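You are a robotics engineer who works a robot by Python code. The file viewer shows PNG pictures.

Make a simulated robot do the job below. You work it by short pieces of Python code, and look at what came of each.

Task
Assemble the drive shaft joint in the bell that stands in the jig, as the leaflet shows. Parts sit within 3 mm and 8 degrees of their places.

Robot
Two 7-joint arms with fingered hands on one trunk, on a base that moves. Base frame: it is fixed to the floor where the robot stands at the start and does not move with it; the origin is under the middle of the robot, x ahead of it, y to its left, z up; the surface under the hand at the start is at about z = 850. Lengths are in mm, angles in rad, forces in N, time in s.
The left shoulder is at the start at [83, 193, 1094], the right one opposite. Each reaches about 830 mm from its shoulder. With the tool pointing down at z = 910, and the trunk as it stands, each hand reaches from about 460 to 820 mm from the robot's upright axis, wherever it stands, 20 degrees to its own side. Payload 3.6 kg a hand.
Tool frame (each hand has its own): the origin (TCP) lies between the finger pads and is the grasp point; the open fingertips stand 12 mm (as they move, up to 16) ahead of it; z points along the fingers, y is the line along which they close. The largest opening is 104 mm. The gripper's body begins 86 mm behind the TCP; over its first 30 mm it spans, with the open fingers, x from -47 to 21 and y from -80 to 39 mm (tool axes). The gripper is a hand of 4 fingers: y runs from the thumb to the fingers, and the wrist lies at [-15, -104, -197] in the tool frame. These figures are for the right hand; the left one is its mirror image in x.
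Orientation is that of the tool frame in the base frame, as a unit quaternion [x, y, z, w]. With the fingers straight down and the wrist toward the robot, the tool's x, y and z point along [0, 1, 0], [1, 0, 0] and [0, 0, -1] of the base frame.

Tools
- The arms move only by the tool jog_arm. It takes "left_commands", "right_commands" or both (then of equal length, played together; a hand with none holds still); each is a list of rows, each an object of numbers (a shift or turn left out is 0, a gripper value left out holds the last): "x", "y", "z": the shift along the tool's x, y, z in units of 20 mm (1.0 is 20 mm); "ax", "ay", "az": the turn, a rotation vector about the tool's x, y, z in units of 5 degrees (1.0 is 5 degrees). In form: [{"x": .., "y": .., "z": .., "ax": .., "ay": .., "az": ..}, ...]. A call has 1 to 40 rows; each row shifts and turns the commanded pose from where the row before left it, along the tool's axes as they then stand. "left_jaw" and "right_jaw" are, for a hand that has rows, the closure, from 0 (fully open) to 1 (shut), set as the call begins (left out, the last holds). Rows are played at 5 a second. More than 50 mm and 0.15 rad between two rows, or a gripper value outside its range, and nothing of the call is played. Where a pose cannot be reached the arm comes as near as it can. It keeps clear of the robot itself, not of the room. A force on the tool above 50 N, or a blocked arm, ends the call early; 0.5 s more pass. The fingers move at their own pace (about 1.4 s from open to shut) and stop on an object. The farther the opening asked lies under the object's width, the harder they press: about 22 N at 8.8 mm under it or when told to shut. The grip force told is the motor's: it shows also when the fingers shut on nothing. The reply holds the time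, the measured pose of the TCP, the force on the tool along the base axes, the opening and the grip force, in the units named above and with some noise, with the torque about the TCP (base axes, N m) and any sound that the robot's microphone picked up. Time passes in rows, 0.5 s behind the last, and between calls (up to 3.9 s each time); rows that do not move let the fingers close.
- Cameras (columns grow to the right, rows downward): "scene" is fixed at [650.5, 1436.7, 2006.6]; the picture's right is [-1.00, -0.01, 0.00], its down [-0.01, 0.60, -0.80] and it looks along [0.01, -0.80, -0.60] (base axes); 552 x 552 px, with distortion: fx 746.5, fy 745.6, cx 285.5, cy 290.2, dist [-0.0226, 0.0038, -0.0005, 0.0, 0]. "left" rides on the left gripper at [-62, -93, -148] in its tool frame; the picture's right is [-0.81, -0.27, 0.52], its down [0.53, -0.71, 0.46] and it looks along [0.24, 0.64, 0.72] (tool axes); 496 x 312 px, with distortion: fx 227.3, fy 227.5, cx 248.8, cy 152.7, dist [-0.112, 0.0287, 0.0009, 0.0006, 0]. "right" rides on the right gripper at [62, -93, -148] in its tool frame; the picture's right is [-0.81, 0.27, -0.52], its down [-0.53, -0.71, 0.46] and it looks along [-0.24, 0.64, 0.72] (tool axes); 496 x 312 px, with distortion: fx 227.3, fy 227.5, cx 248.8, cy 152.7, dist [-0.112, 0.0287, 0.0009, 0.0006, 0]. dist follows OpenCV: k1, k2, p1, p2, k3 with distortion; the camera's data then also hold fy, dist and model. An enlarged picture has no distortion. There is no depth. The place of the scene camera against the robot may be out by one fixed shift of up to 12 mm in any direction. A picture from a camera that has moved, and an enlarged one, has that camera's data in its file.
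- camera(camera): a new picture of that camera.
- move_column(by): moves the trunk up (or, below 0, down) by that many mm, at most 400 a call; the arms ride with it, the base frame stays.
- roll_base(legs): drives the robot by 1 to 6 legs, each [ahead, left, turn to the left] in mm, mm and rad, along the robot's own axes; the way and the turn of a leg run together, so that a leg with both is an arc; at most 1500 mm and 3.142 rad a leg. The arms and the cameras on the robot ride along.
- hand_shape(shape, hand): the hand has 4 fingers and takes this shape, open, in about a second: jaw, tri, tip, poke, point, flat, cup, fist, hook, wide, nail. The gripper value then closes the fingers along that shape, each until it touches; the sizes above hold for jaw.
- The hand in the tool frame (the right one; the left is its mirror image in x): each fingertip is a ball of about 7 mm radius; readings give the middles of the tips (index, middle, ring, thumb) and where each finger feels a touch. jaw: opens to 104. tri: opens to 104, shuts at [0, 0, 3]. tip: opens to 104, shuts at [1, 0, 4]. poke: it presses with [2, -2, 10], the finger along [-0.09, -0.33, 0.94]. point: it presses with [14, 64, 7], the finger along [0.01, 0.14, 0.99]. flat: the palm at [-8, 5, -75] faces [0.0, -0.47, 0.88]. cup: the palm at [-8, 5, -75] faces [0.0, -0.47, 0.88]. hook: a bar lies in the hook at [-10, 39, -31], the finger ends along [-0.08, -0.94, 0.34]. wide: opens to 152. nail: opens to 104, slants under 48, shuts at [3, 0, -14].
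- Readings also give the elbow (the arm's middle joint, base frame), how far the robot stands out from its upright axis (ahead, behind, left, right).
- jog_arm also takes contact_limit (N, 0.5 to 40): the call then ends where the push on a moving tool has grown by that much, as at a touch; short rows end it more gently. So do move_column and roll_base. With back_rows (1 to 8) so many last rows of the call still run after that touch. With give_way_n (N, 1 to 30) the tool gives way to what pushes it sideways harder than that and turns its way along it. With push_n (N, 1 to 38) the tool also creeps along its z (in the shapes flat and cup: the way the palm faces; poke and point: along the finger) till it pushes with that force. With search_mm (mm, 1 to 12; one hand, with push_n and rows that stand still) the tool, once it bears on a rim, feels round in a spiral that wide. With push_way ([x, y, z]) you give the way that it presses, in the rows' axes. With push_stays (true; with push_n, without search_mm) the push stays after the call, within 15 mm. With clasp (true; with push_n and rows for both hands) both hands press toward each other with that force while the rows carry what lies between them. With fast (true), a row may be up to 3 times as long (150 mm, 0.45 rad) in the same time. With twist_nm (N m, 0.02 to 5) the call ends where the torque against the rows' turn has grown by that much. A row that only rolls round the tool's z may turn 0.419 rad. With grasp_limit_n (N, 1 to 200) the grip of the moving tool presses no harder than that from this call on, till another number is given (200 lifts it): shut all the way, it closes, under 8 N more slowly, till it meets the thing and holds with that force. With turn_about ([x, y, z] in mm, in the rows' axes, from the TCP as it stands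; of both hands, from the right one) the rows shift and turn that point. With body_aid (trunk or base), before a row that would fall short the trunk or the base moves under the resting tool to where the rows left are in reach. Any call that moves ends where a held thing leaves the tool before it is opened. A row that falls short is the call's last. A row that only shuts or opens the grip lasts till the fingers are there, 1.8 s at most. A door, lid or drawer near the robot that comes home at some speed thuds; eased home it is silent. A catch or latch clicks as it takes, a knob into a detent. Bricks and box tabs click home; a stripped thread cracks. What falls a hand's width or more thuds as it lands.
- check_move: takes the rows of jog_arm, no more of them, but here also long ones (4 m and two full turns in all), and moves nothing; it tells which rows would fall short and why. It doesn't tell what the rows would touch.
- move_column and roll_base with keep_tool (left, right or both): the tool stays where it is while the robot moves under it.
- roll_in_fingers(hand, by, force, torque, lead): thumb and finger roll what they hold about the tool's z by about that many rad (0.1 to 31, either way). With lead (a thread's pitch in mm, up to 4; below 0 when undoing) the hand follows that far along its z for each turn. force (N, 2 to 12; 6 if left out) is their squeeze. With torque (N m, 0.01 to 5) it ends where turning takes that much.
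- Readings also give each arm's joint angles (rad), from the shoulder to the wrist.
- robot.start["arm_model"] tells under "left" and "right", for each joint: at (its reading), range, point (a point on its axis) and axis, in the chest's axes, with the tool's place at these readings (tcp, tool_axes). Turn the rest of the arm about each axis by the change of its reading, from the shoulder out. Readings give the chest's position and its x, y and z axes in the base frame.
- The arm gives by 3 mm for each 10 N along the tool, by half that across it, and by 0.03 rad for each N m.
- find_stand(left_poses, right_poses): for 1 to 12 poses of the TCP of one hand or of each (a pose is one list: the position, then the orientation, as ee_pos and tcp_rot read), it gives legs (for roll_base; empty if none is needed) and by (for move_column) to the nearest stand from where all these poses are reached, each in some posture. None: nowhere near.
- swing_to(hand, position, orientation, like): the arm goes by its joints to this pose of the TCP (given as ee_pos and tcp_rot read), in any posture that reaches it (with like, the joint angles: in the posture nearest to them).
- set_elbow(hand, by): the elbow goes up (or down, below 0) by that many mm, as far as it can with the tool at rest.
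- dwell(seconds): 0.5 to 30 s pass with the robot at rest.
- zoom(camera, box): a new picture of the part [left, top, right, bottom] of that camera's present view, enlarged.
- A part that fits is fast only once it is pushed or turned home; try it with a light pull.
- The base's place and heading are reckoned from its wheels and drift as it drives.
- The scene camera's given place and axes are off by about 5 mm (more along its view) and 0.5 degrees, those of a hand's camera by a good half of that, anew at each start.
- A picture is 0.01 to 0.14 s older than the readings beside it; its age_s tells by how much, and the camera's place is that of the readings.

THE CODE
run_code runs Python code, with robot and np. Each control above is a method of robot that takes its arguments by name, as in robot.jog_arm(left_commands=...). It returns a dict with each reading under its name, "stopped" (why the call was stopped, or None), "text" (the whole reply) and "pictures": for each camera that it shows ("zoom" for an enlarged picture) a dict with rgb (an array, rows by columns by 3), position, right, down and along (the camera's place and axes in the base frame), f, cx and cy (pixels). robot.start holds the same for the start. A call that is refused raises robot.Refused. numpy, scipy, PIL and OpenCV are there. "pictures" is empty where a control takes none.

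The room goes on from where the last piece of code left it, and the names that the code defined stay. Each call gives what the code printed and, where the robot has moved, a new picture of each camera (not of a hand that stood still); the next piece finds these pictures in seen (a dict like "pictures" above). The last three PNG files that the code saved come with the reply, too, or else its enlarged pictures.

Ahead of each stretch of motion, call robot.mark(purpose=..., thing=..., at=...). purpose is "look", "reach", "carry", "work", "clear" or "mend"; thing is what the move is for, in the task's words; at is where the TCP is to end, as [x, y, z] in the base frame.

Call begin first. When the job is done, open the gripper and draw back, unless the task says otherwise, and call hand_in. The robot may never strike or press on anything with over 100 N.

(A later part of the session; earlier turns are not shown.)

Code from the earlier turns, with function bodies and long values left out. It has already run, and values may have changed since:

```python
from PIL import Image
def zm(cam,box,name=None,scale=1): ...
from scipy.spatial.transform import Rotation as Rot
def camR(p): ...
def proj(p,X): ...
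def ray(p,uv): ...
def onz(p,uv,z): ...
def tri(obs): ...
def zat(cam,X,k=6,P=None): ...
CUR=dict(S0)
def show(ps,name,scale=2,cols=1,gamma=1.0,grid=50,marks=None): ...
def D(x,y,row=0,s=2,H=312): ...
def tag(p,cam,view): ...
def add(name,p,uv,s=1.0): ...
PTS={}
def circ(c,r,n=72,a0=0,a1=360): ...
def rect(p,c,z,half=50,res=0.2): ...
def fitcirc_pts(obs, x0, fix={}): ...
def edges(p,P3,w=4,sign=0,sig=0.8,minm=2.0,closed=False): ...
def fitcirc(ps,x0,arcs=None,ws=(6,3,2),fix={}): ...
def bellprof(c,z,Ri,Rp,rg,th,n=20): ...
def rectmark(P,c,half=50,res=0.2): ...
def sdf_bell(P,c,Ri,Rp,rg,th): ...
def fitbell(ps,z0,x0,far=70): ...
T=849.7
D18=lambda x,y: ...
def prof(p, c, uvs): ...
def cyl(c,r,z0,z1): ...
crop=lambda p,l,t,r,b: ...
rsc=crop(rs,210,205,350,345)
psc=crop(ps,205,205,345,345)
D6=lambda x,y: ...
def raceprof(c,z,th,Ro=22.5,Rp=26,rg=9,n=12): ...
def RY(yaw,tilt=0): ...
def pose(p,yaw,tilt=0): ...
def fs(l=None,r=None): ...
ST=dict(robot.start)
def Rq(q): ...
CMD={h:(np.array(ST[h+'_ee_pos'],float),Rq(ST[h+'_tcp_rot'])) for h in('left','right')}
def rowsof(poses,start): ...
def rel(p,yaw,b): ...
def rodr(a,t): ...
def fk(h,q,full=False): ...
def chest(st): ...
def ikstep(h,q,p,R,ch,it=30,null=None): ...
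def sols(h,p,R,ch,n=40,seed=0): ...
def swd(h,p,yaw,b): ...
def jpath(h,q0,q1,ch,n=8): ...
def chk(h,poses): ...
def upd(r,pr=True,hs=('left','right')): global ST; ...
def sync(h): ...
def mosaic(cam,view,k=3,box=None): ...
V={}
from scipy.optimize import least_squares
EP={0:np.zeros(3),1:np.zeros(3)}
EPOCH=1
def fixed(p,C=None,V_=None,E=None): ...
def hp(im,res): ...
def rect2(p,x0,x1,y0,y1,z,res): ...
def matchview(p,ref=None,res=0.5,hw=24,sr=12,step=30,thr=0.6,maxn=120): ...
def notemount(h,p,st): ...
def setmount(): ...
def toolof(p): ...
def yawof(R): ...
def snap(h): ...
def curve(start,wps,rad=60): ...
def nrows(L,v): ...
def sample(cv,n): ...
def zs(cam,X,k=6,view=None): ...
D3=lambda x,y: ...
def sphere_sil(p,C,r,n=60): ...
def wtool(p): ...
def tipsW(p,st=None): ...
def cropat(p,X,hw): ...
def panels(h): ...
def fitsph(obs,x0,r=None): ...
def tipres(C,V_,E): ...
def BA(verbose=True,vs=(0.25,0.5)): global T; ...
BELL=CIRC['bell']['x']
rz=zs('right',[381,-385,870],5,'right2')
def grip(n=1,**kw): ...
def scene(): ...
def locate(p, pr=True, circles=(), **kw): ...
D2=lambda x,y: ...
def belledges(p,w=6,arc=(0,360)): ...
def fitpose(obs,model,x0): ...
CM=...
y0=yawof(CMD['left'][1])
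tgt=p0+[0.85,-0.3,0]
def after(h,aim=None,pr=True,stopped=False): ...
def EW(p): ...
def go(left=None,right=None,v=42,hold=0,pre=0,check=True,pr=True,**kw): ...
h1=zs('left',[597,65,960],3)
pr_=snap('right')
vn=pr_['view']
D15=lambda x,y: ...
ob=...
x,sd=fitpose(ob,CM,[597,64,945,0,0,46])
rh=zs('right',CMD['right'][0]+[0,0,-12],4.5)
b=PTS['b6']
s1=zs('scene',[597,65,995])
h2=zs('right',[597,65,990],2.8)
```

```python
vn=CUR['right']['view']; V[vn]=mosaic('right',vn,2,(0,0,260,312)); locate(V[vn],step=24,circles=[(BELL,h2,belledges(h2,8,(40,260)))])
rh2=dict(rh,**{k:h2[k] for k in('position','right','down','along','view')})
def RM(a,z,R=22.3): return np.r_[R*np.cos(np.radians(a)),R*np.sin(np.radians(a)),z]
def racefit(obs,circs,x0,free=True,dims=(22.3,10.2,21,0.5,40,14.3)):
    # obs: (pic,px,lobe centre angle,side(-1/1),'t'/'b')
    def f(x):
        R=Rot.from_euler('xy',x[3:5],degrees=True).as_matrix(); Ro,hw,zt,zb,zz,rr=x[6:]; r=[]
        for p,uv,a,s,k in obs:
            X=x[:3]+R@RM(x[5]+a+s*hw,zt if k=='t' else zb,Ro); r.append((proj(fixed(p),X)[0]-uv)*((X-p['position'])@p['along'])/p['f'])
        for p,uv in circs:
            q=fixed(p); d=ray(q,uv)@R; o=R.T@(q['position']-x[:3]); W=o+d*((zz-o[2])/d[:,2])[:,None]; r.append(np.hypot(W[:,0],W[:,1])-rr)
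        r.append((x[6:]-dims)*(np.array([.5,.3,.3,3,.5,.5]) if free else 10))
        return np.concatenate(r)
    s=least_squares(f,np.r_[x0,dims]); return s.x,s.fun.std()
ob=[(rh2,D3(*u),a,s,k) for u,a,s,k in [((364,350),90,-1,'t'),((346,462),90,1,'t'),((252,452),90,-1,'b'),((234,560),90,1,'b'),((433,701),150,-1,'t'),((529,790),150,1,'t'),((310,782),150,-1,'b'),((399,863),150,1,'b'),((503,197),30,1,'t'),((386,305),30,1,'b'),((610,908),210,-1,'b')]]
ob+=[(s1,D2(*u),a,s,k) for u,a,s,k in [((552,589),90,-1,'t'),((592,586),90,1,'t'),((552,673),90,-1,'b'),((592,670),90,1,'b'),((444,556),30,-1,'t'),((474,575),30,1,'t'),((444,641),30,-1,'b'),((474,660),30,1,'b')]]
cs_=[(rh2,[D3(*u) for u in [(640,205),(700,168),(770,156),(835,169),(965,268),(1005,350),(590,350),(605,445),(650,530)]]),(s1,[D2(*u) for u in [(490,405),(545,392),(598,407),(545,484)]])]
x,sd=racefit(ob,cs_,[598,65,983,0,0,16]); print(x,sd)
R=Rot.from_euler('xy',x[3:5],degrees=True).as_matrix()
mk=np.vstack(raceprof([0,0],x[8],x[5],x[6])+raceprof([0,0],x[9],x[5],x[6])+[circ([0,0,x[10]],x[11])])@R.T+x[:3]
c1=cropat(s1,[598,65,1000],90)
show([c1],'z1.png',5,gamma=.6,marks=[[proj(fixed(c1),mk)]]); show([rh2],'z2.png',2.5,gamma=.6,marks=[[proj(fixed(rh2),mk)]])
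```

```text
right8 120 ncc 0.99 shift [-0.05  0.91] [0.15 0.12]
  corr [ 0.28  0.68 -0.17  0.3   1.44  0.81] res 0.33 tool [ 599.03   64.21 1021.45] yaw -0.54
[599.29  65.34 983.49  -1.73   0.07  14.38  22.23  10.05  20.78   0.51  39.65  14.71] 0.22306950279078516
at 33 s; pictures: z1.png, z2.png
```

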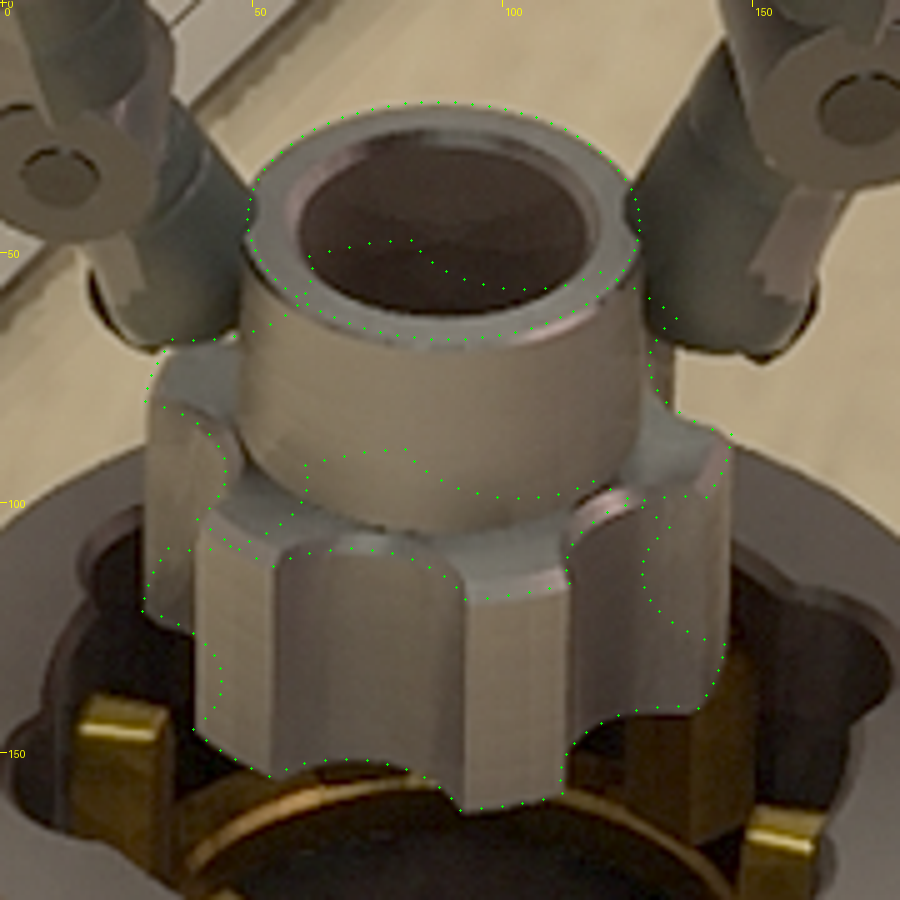

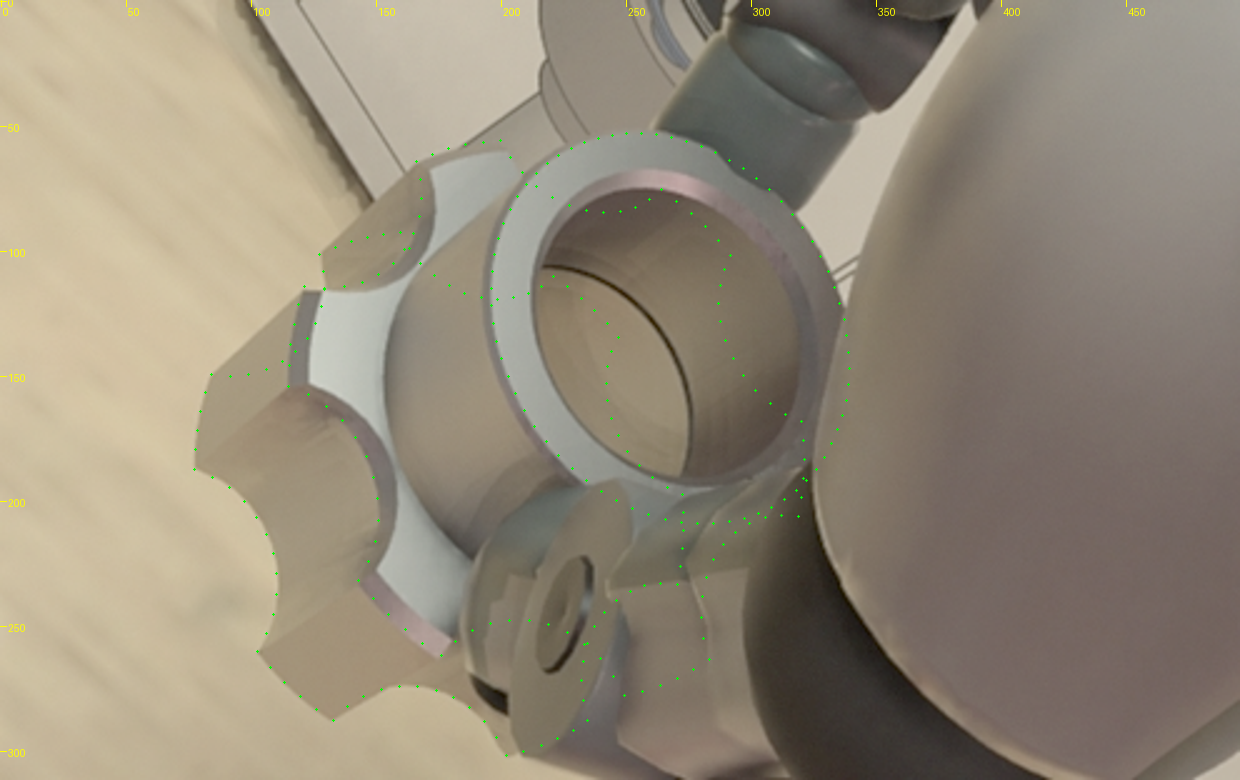

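```python
ob0=[(rz,D3(*u),a,s,k) for u,a,s,k in [((543,336),90,-1,'t'),((524,445),90,1,'t'),((451,410),90,-1,'b'),((432,520),90,1,'b'),((599,668),150,-1,'t'),((680,751),150,1,'t'),((497,722),150,-1,'b'),((580,795),150,1,'b'),((677,182),30,1,'t'),((580,262),30,1,'b'),((780,833),210,-1,'b')]]
ob0+=[(rsc,D6(*u),a,s,k) for u,a,s,k in [((470,546),90,-1,'t'),((560,534),90,1,'t'),((456,758),90,-1,'b'),((550,745),90,1,'b'),((204,488),30,-1,'t'),((282,524),30,1,'t'),((191,690),30,-1,'b'),((268,732),30,1,'b')]]
cs0=[(rz,[D3(*u) for u in [(850,173),(920,159),(1000,177),(1080,240),(1130,320),(1147,410),(1135,495),(740,360),(757,455),(830,555)]]),(rsc,[D6(*u) for u in [(300,118),(420,96),(560,130),(430,287)]])]
x0_,sd=racefit(ob0,cs0,[382,-389,T,0,0,16]); print(x0_,sd)
x1_,sd=racefit(ob,cs_,[598,65,983,0,0,16],False,x0_[6:]); print(x1_,sd)
print('hand only',racefit(ob0[:11],cs0[:1],[382,-389,T,0,0,16],False,x0_[6:]),racefit(ob[:11],cs_[:1],[598,65,983,0,0,16],False,x0_[6:]))
```

```text
[ 382.36 -388.8   851.08    0.44    0.56   16.03   22.19   10.03   19.79    0.54   39.17   14.92] 0.22608083477559288
[599.2   65.51 983.7   -0.98   0.37  14.28  22.19  10.03  19.81   0.53  39.17  14.92] 0.26406643822150183
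hand only (array([ 382.03, -388.76,  852.19,   -0.08,    0.31,   15.73,   22.19,   10.03,   19.79,    0.54,   39.18,   14.92]), np.float64(0.14742233448032419)) (array([598.89,  65.51, 984.25,  -1.45,   0.49,  14.27,  22.19,  10.03,  19.8 ,   0.53,  39.17,  14.93]), np.float64(0.1130765309380799))
at 33 s; pictures: none, as the robot has not moved
```

```python
RDIM=x0_[6:].copy()
tp,Rt=wtool(V[vn]); CMD['right']=(tp,Rt)
bc=np.array([599.15,65.5,983.3])
dR=Rot.from_euler('xyz',[1.35,0.15,1.2],degrees=True).as_matrix()
new=np.array([597.4,64.45,972.5])+dR@(tp-bc); print(new)
robot.mark(purpose='carry',thing='inner race',at=[float(new[0]),float(new[1]),986.5])
r=go(right=[(new+[0,0,5],dR@Rt,3),(new,dR@Rt)],v=6,hold=2,contact_limit=3)
scene(); s1=zs('scene',[597,65,995]); h2=zs('right',[597,65,985],2.8); rh3=zs('right',CMD['right'][0]+[0,0,-12],4.5)
vn=CUR['right']['view']; V[vn]=mosaic('right',vn,2,(0,0,260,312)); locate(V[vn],step=24,circles=[(BELL,h2,belledges(h2,8,(40,260)))])
def retag(p,src): return dict(p,**{k:src[k] for k in('position','right','down','along','view')})
rh2=retag(rh,h2)
xh,sd=racefit([(rh2,)+o[1:] for o in ob[:11]],[(rh2,cs_[0][1])],[598,65,973,0,0,16],False,RDIM); print('by hand cam',xh[:6],sd)
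R=Rot.from_euler('xy',xh[3:5],degrees=True).as_matrix()
mk=np.vstack(raceprof([0,0],xh[8],xh[5],xh[6])+raceprof([0,0],xh[9],xh[5],xh[6])+[circ([0,0,xh[10]],xh[11])])@R.T+xh[:3]
c1=cropat(s1,[598,65,990],90)
show([c1],'z1.png',5,gamma=.6,marks=[[proj(fixed(c1),mk)]]); show([rh3],'z2.png',2.5,gamma=.5,marks=[[proj(fixed(rh3),mk)]])
```

```text
[ 597.43   62.27 1010.61]
t 34.6 stopped None
right [ 598.2   63.1 1009.4] yaw 0.5 z [-0.003, 0.023, -1.0] F [-0.2, 0.1, -2.0] gap 25.9 grip 14.5 
   tips [[0.5, 18.9, 3.8], [-8.4, -2.9, -59.0], [-25.2, -4.2, -65.0], [-0.3, -21.7, 2.5]] 
   q [2.283, 0.161, -1.34, 1.691, -2.04, 1.658, -1.803] elb [429.6, -231.3, 1135.4]
  > right_touch: [[0.3, 15.0, 3.7], -, -, [0.8, -16.0, 2.8]]
  > right joints allow a turn about the tool's z of: [1.571, -0.873]
   right9 tool by cam [ 599.48   62.3  1010.45] yaw 0.52 z [-0.0072, 0.0233, -0.9997] cmd [ 597.43   62.27 1010.61]
right9 120 ncc 0.99 shift [1.99 0.55] [0.14 0.11]
  corr [-0.72  1.91 -0.68  0.37  0.93  1.05] res 0.31 tool [ 597.58   61.95 1009.79] yaw 0.46
by hand cam [597.05  64.21 972.64   0.02   1.03  15.29] 0.11287903651211884
at 35 s; pictures: scene, right, z1.png, z2.png
```

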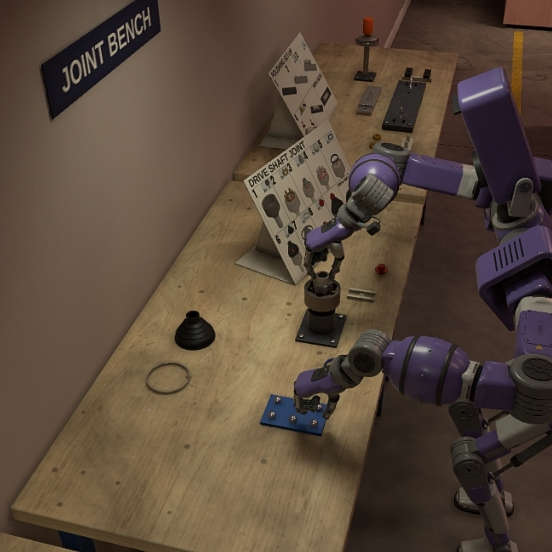

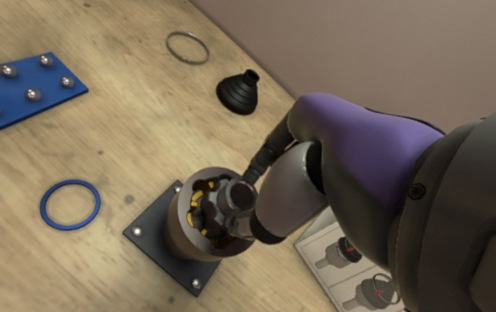

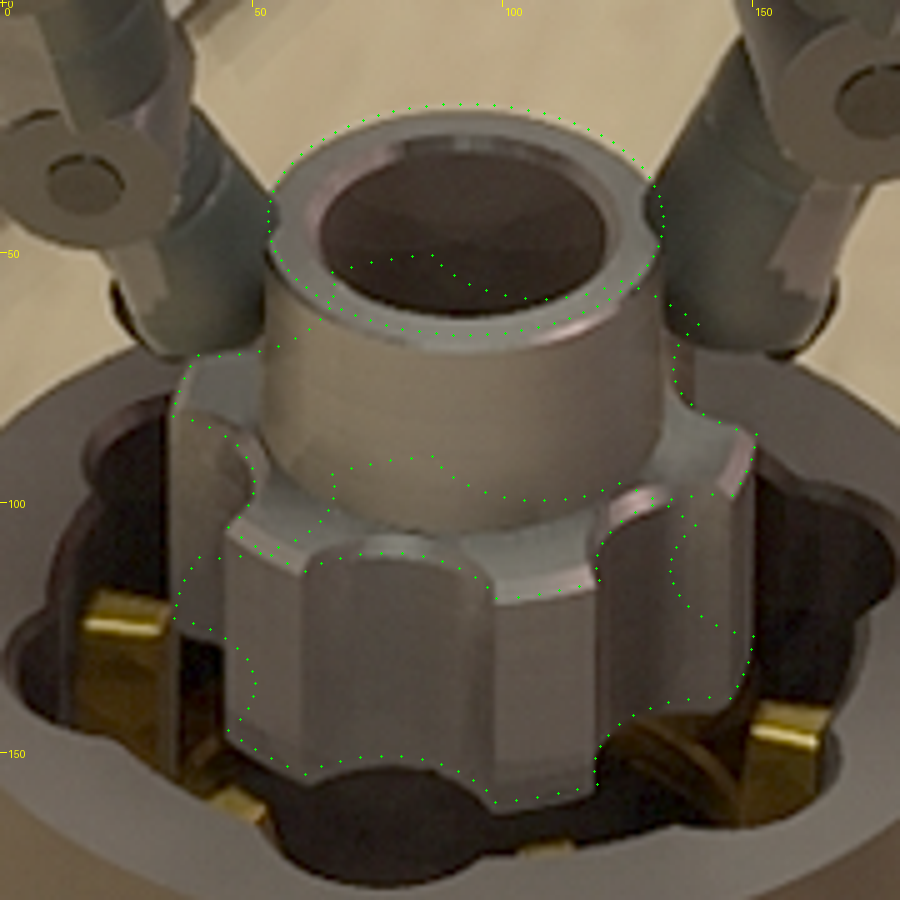

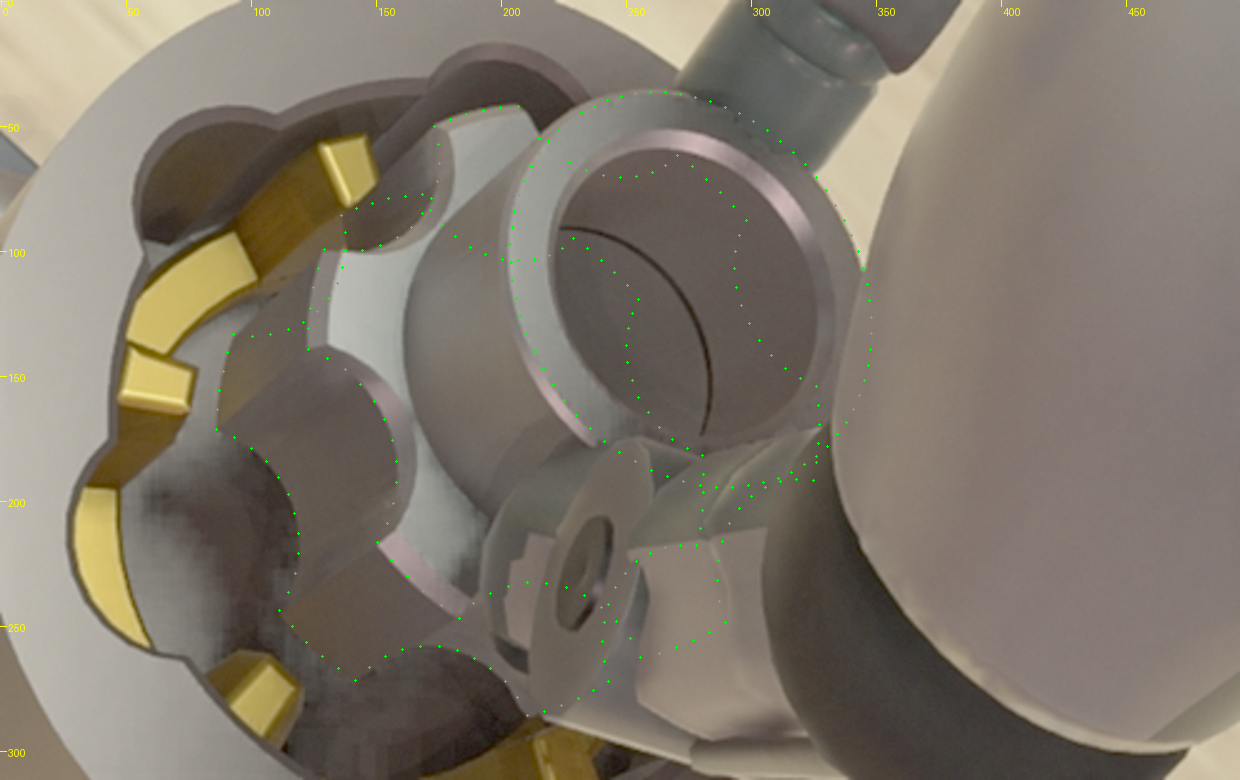

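```python
tp,Rt=wtool(V[vn]); CMD['right']=(tp,Rt)
r=go(right=[(np.array([tp[0]+0.05,tp[1]+0.2,986.4]),Rt)],v=6,hold=3,contact_limit=3)
print([l for l in r['text'].split('\n') if 'mean' in l])
scene(); s1=zs('scene',[597,65,985]); h2=zs('right',[597,65,972],2.8)
show([cropat(s1,[598,65,975],130)],'z1.png',4,gamma=.55); show([h2],'z2.png',2.5,gamma=.5)
```

```text
t 36.6 stopped None
right [597.6  64.1 988. ] yaw 0.5 z [-0.003, 0.023, -1.0] F [0.4, -0.6, -1.6] gap 25.9 grip 15.3 
   tips [[0.5, 18.9, 3.8], [-8.4, -2.9, -59.0], [-25.2, -4.2, -65.0], [-0.3, -21.7, 2.5]] 
   q [2.246, 0.166, -1.374, 1.716, -2.077, 1.634, -1.777] elb [432.0, -233.4, 1124.6]
  > right_touch: [[0.1, 14.6, 4.0], -, -, [1.5, -15.7, 3.1]]
  > right joints allow a turn about the tool's z of: [1.571, -0.873]
   right10 tool by cam [596.64  63.34 987.44] yaw 0.43 z [-0.0069, 0.0238, -0.9997] cmd [597.63  62.15 986.4 ]
['left_mean force: [-0.19, -0.21, -0.09]', 'right_mean force: [0.37, -0.15, -2.14]']
at 37 s; pictures: scene, right, z1.png, z2.png
```

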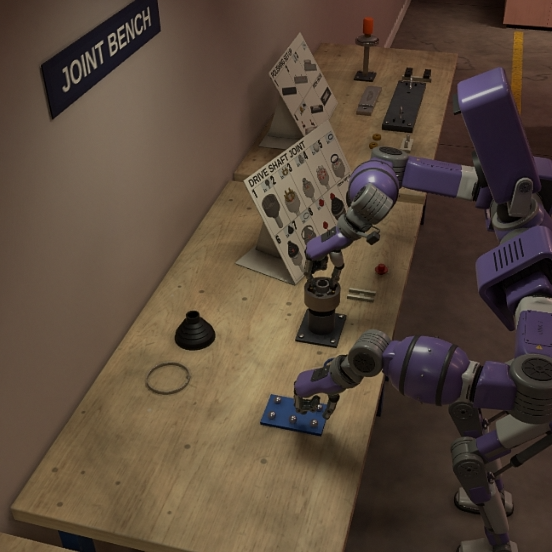

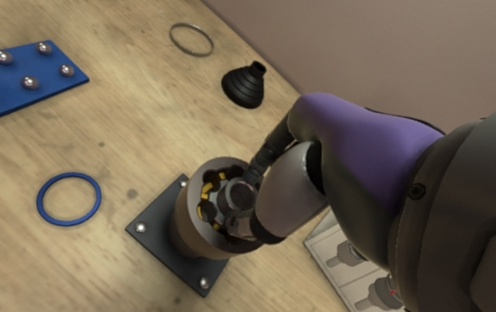

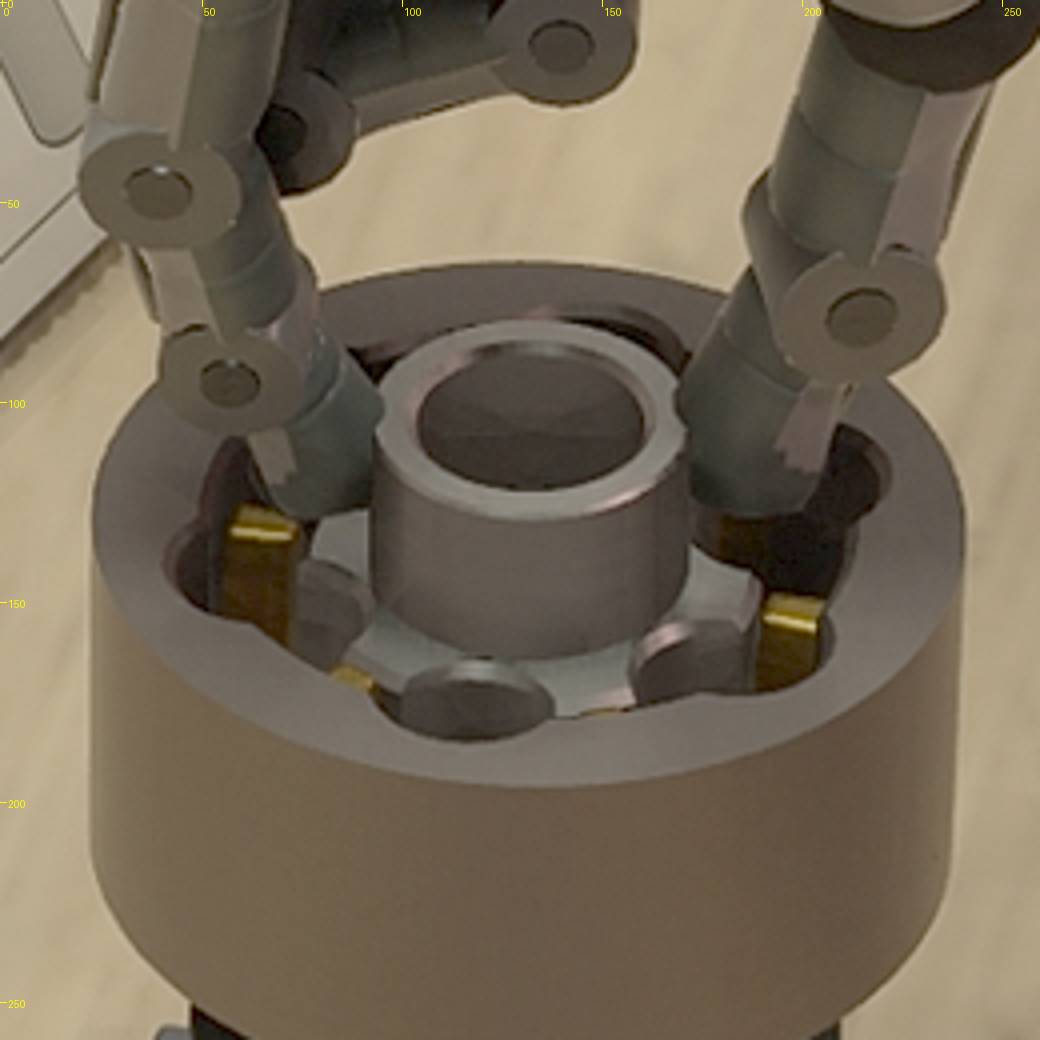

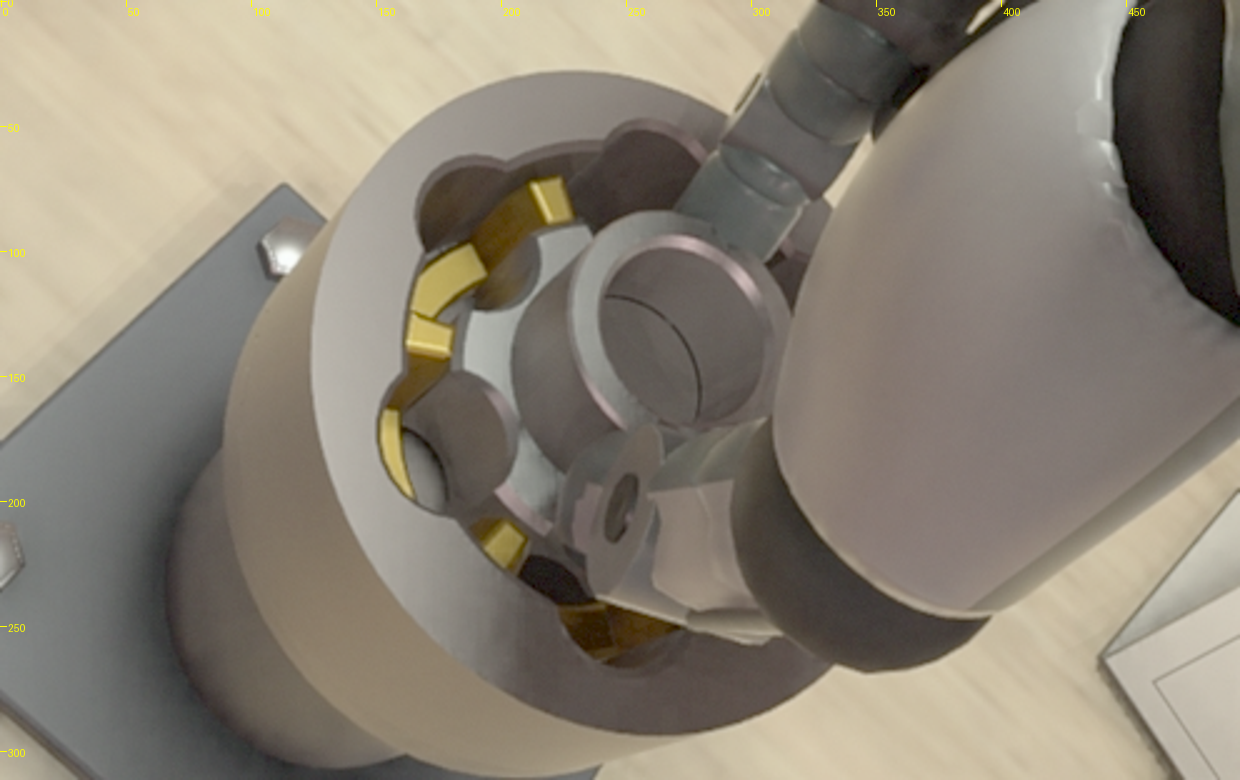

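```python
vn=CUR['right']['view']; V[vn]=mosaic('right',vn,2,(0,0,260,312)); locate(V[vn],step=24,circles=[(BELL,h2,belledges(h2,8,(40,260)))])
rh2=retag(rh,h2)
xh,sd=racefit([(rh2,)+o[1:] for o in ob[:11]],[(rh2,cs_[0][1])],[598,65,950,0,0,16],False,RDIM); print('by hand cam',xh[:6],sd)
top=xh[:3]+Rot.from_euler('xy',xh[3:5],degrees=True).as_matrix()@[0,0,39.5]; print(top)
x,sd,_=fitcirc([s1,h2],[top[0],top[1],top[2],11.0],['near','near'],ws=(3,2)); print('bore edge',x,sd)
x,sd,_=fitcirc([s1],BELL,None,ws=(3,2),fix={2:BELL[2]}); print('bell in scene',x,sd)
Image.fromarray(s1['rgb']).save('z1.png')
```

```text
right10 120 ncc 0.99 shift [-0.45  0.17] [0.09 0.12]
  corr [-0.1  -0.17  0.73  0.5   0.46 -0.38] res 0.3 tool [597.31  63.31 987.02] yaw 0.45
by hand cam [596.77  65.56 949.87   0.02   1.04  15.28] 0.11342186644538195
[597.49  65.55 989.37]
bore edge [597.68  65.53 987.48  11.2 ] 0.17533605284306025
bell in scene [597.51  64.6  975.32  41.9 ] 0.08079281485458217
at 37 s; pictures: z1.png
```

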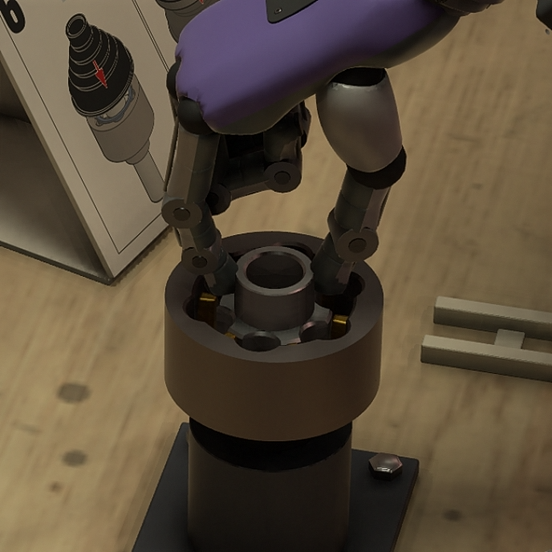

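```python
tp,Rt=wtool(V[vn]); CMD['right']=(tp,Rt)
dR=Rot.from_euler('z',0.2,degrees=True).as_matrix()
r=go(right=[(tp+[0.15,-0.9,-2.4],dR@Rt)],v=6,hold=3,contact_limit=3)
print([l for l in r['text'].split('\n') if 'mean' in l])
scene(); s1=zs('scene',[597,65,985]); h2=zs('right',[597,65,972],2.8)
vn=CUR['right']['view']; V[vn]=mosaic('right',vn,2,(0,0,260,312)); locate(V[vn],step=24,circles=[(BELL,h2,belledges(h2,8,(40,260)))])
rh2=retag(rh,h2)
xh,sd=racefit([(rh2,)+o[1:] for o in ob[:11]],[(rh2,cs_[0][1])],[598,65,950,0,0,16],False,RDIM); print('by hand cam',xh[:6],sd)
top=xh[:3]+Rot.from_euler('xy',xh[3:5],degrees=True).as_matrix()@[0,0,39.5]; print(top)
x,sd,_=fitcirc([s1,h2],[top[0],top[1],top[2]-1.5,11.0],['near','near'],ws=(3,2)); print('bore edge',x,sd)
show([cropat(s1,[598,65,975],130)],'z1.png',3,gamma=.55)
```

```text
t 37.8 stopped None
right [598.   61.9 984.4] yaw 0.8 z [-0.004, 0.021, -1.0] F [-0.3, -0.1, -2.2] gap 25.9 grip 15.1 
   tips [[0.5, 18.9, 3.8], [-8.4, -2.9, -59.0], [-25.2, -4.2, -65.0], [-0.3, -21.7, 2.5]] 
   q [2.241, 0.173, -1.375, 1.723, -2.08, 1.625, -1.784] elb [433.3, -239.7, 1123.5]
  > right_touch: [[0.1, 14.3, 4.7], -, -, [1.9, -15.9, 2.9]]
  > right joints allow a turn about the tool's z of: [1.571, -0.873]
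   right11 tool by cam [598.44  62.05 985.08] yaw 1.00 z [-0.0082, 0.023, -0.9997] cmd [597.46  62.41 984.62]
['left_mean force: [-0.01, -0.22, 0.42]', 'right_mean force: [0.11, 0.02, -2.09]']
right11 120 ncc 0.99 shift [1.07 0.3 ] [0.12 0.12]
  corr [-0.72  1.28 -0.01  0.95  0.89  1.22] res 0.34 tool [597.49  61.94 984.25] yaw 0.95
by hand cam [596.93  64.2  947.1    0.01   1.05  15.78] 0.11314333976596215
[597.65  64.19 986.6 ]
bore edge [597.9   64.2  985.34  11.7 ] 0.14553307927466008
at 38 s; pictures: scene, z1.png
```

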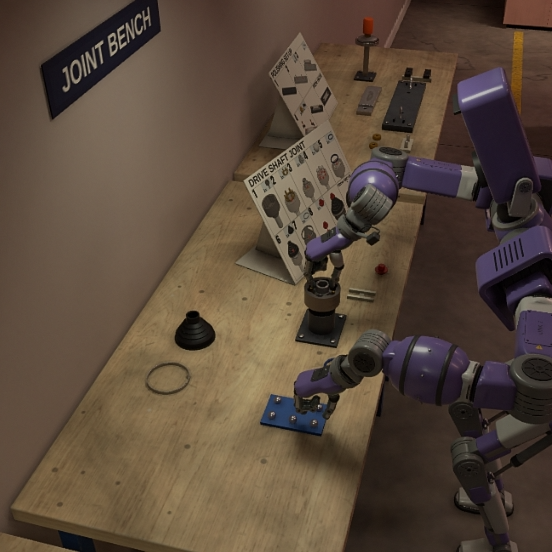

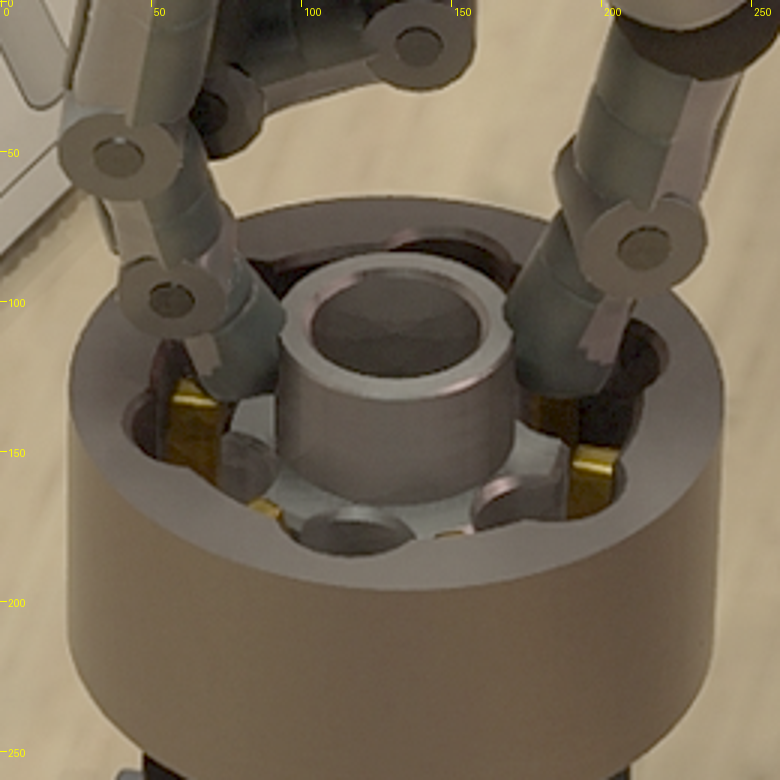

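```python
tp,Rt=wtool(V[vn]); CMD['right']=(tp,Rt)
robot.mark(purpose='clear',thing='inner race',at=[597,58,1030])
r=go(right=[(np.array([597.5,61,1030]),RY(1))],v=22,pre=2,right_jaw=0.665)
scene(); s1=zs('scene',[597,65,985]); h2=zs('right',[597,65,972],3.5)
vn=CUR['right']['view']; V[vn]=mosaic('right',vn,2,(0,0,260,312)); locate(V[vn],step=24,circles=[(BELL,h2,belledges(h2,8,(30,270)))])
x,sd,_=fitcirc([s1,h2],[597.4,64.4,984.6,11.5],['near','near'],ws=(4,2)); print('bore edge',x,sd)
show([cropat(s1,[598,65,975],130)],'z1.png',4,gamma=.55); show([h2],'z2.png',3,gamma=.55)
```

```text
t 40.4 stopped None
right [ 598.5   60.4 1032. ] yaw 1.0 z [0.003, 0.006, -1.0] F [0.6, -0.6, -0.5] gap 34.4 grip 0.0 
   tips [[-0.1, 23.7, 4.4], [-9.5, -4.9, -47.0], [-25.5, -6.6, -55.6], [-0.9, -25.0, 3.1]] 
   q [2.325, 0.15, -1.325, 1.663, -2.012, 1.677, -1.836] elb [429.7, -229.6, 1152.2]
  > right joints allow a turn about the tool's z of: [1.396, -0.873]
   right12 tool by cam [ 599.04   61.9  1030.71] yaw 1.00 z [0.0011, 0.0066, -1.0] cmd [ 597.5   61.  1030. ]
right12 120 ncc 0.99 shift [0.53 1.12] [0.16 0.11]
  corr [-0.2   1.41  0.01  0.7   1.95  1.34] res 0.32 tool [ 598.19   61.11 1030.15] yaw 0.91
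bore edge [597.26  64.07 985.25  11.81] 0.09584191885104901
at 40 s; pictures: scene, right, z1.png, z2.png
```

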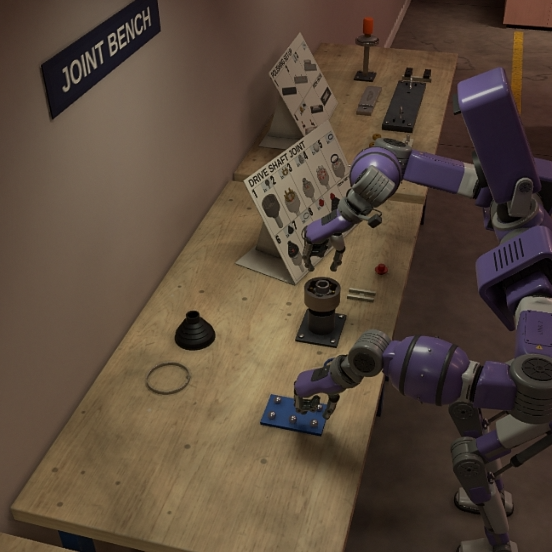

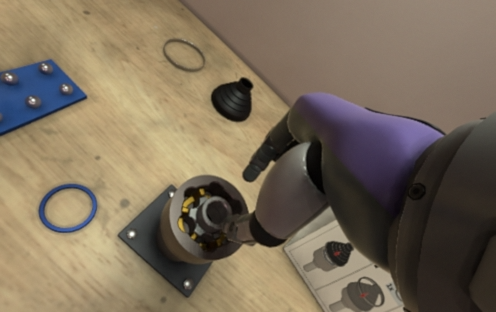

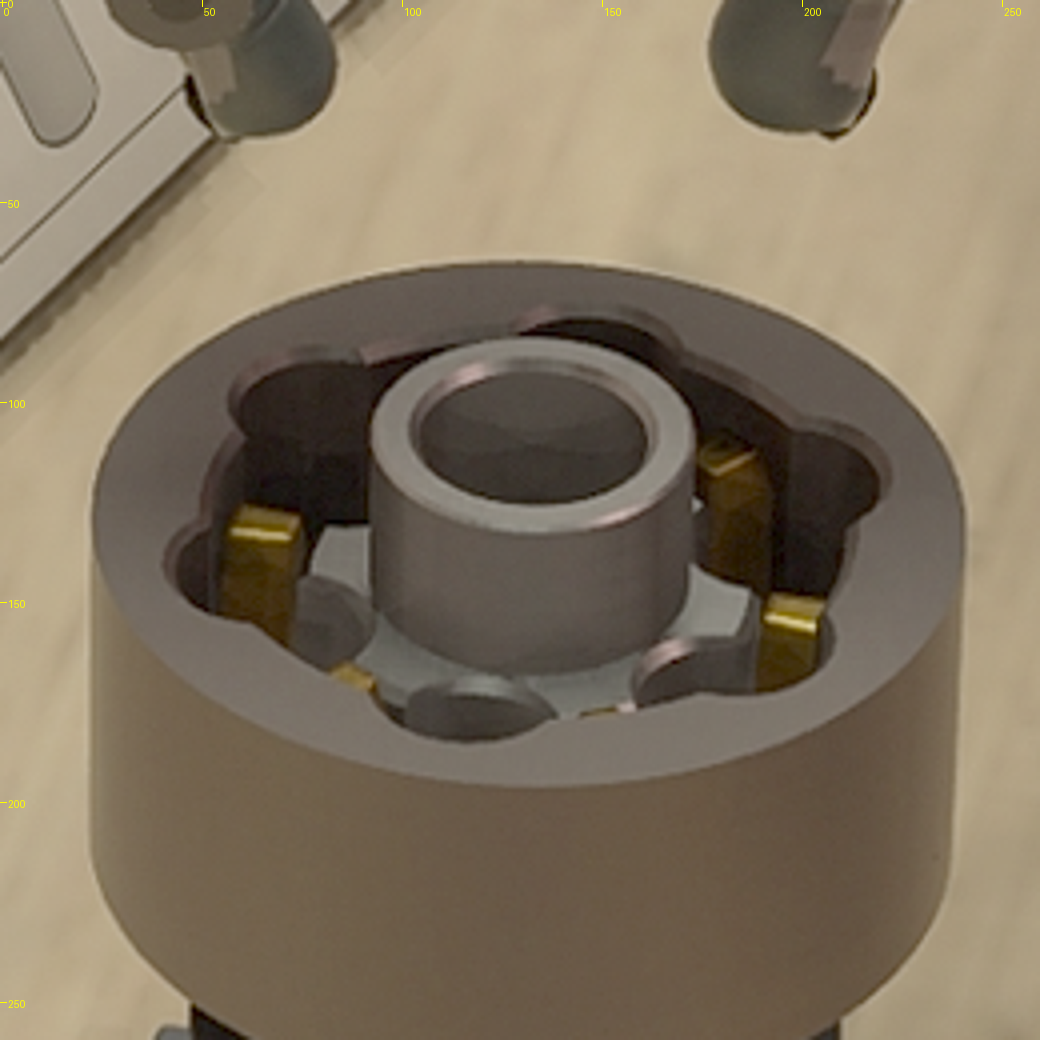

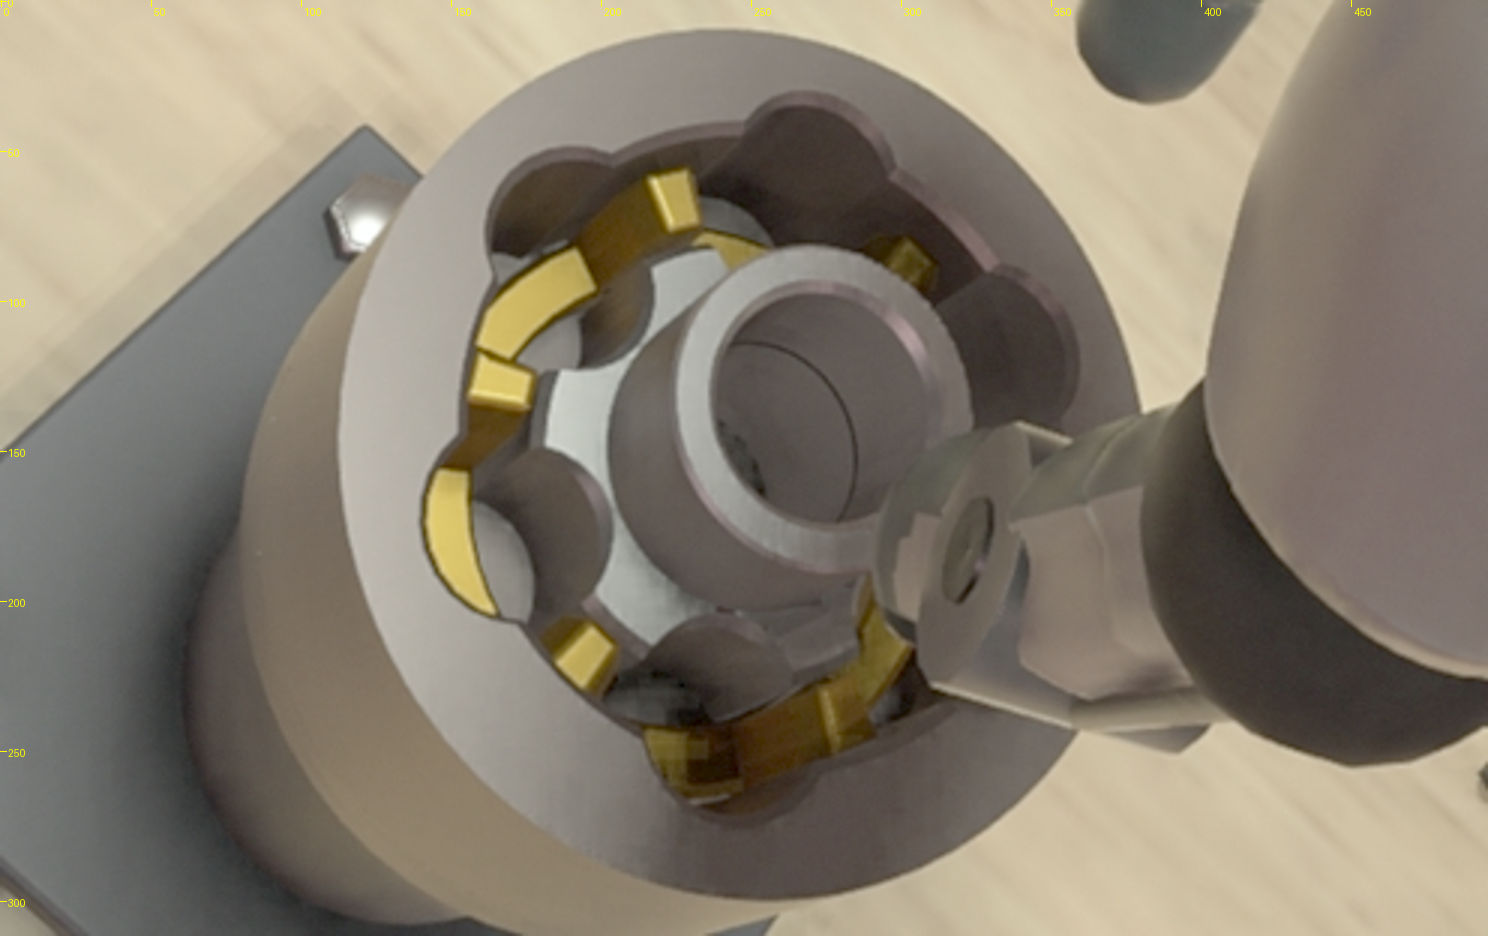

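```python
B=onz(fixed(h2),[D3(*u) for u in [(558,371),(543,446),(596,596),(650,646),(651,266)]],945.25+21.3); d=B[:,:2]-[597.26,64.07]; a=np.degrees(np.arctan2(d[:,1],d[:,0])); print(np.hypot(*d.T),a,((a[:4]-30)%60).mean())
B=onz(fixed(h2),[D3(*u) for u in [(674,200),(502,385),(585,658)]],945.25+24); d=B[:,:2]-BELL[:2]; print(np.hypot(*d.T),np.degrees(np.arctan2(d[:,1],d[:,0]))%60)
def view(h,**kw):
    p=snap(h); vn=p['view']; V[vn]=mosaic(h,vn,2,(230,60,496,312) if h=='left' else (0,0,260,312)); locate(V[vn],step=24,**kw); CMD[h]=wtool(V[vn]); return V[vn]
view('left'); hb=zs('left',PTS['b6'],4)
mk=np.vstack([sphere_sil(hb,PTS['b%d'%i],8.5) for i in range(1,7)]); tw=tipsW(hb)
show([hb],'z1.png',2.5,gamma=.7,marks=[[proj(fixed(hb),mk),(proj(fixed(hb),np.vstack([sphere_sil(hb,tw[0],6.8),sphere_sil(hb,tw[1],8.2)])),(255,0,0))]])
print(chk('right',[(np.array([560,-60,1050]),RY(8)),(np.array([505,-175,1055]),RY(15))]))
```

```text
[21.14 21.14 20.94 21.1  21.37] [ 95.96 116.24 157.54 176.59  55.3 ] 16.58351512019372
[25.94 26.1  26.62] [45.47 46.48 45.86]
left10 120 ncc 0.98 shift [ 0.76 -0.35] [0.42 0.26]
  corr [ 0.56  0.21  0.63 -1.02  0.21  0.27] res 0.41 tool [620.04 379.77 896.68] yaw -14.37
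every row is in reach
at 40 s; pictures: scene, z1.png
```

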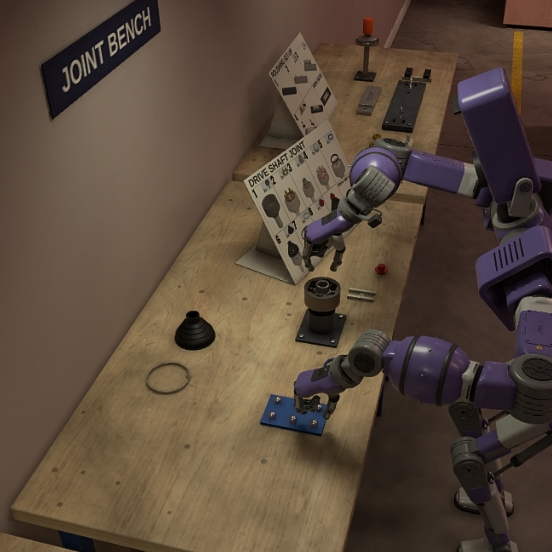

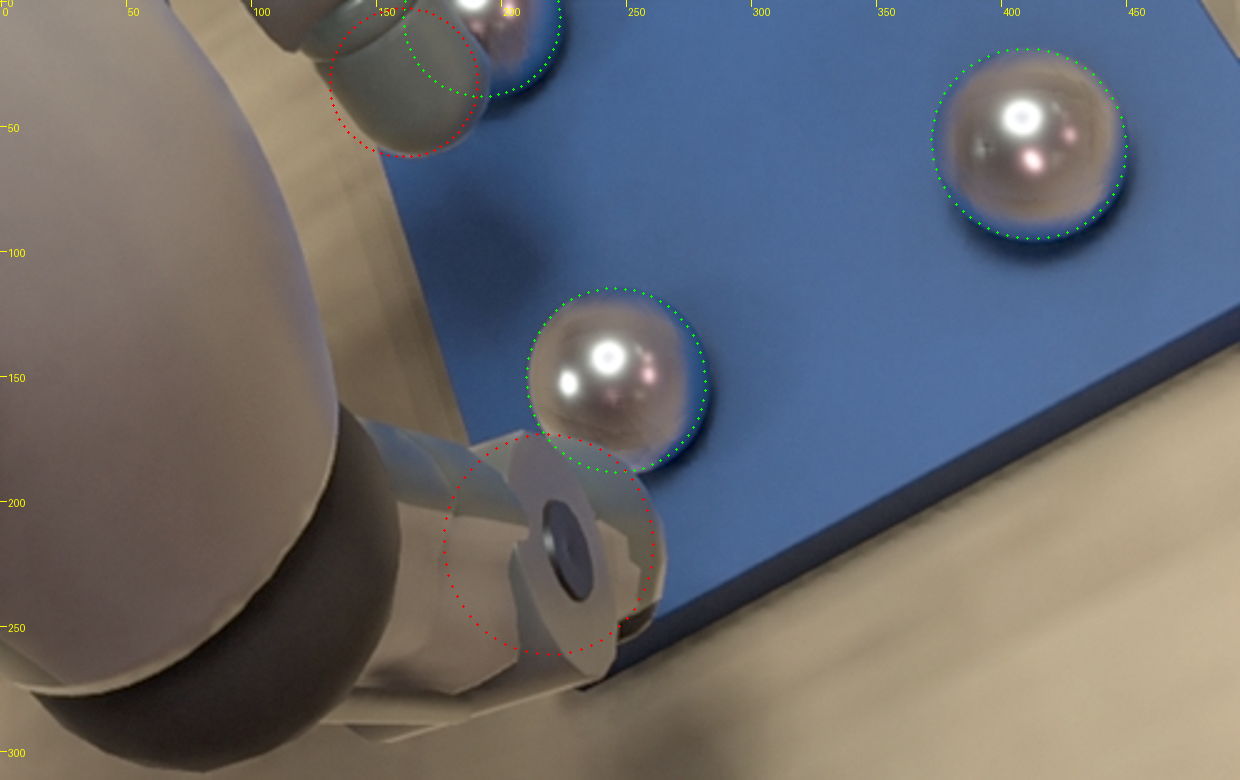

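```python
pv=[psc,V['right1'],V['right2']]
c=np.array([434.3,-167.5])
xf,sd,_=fitcirc(pv,[c[0],c[1],T+9,16.6],['near']*3,ws=(8,4,2)); print('flange bottom',xf,sd)
xt,sd,_=fitcirc(pv,[xf[0],xf[1],xf[2]+2.5,16.6],['far']*3,ws=(2,2)); print('flange top',xt,sd)
c=xf[:2]
mk2=np.vstack([circ([*c,T+24.5],7.6),circ([*c,T+23.3],8.8),circ([*c,T+12],8.8),circ([*c,T+12],16.3),circ([*c,T+9],16.5),circ([*c,T],10)])
cp=[psc,cropat(V['right1'],[*c,T+10],70),cropat(V['right2'],[*c,T+10],70)]
show(cp,'z1.png',4.5,cols=3,gamma=.7,grid=20,marks=[[proj(fixed(p),mk2)] for p in cp])
for y in (30,35,40,45):
    print(y,chk('right',[(np.array([540,-50,1045]),RY(y/2)),(np.array([*c,960]),RY(y)),(np.array([*c,870]),RY(y)),(np.array([*c,960]),RY(y)),(np.array([505,-175,1055]),RY(15))]))
```

```text
flange bottom [ 434.6  -167.36  858.6    15.8 ] 0.28090284121254616
flange top [ 434.26 -168.12  861.45   16.77] 0.388275916165517
30 right hand would fall short: row 3, 4 (row 3: joint 4 at its end (1 is at the shoulder); short by 79.0 mm and 0.0 rad; another posture of the arm reaches the last pose; with body_aid the robot looks for a place from which the rows are in reach)
35 every row is in reach
40 every row is in reach
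45 every row is in reach
at 40 s; pictures: scene, z1.png
```

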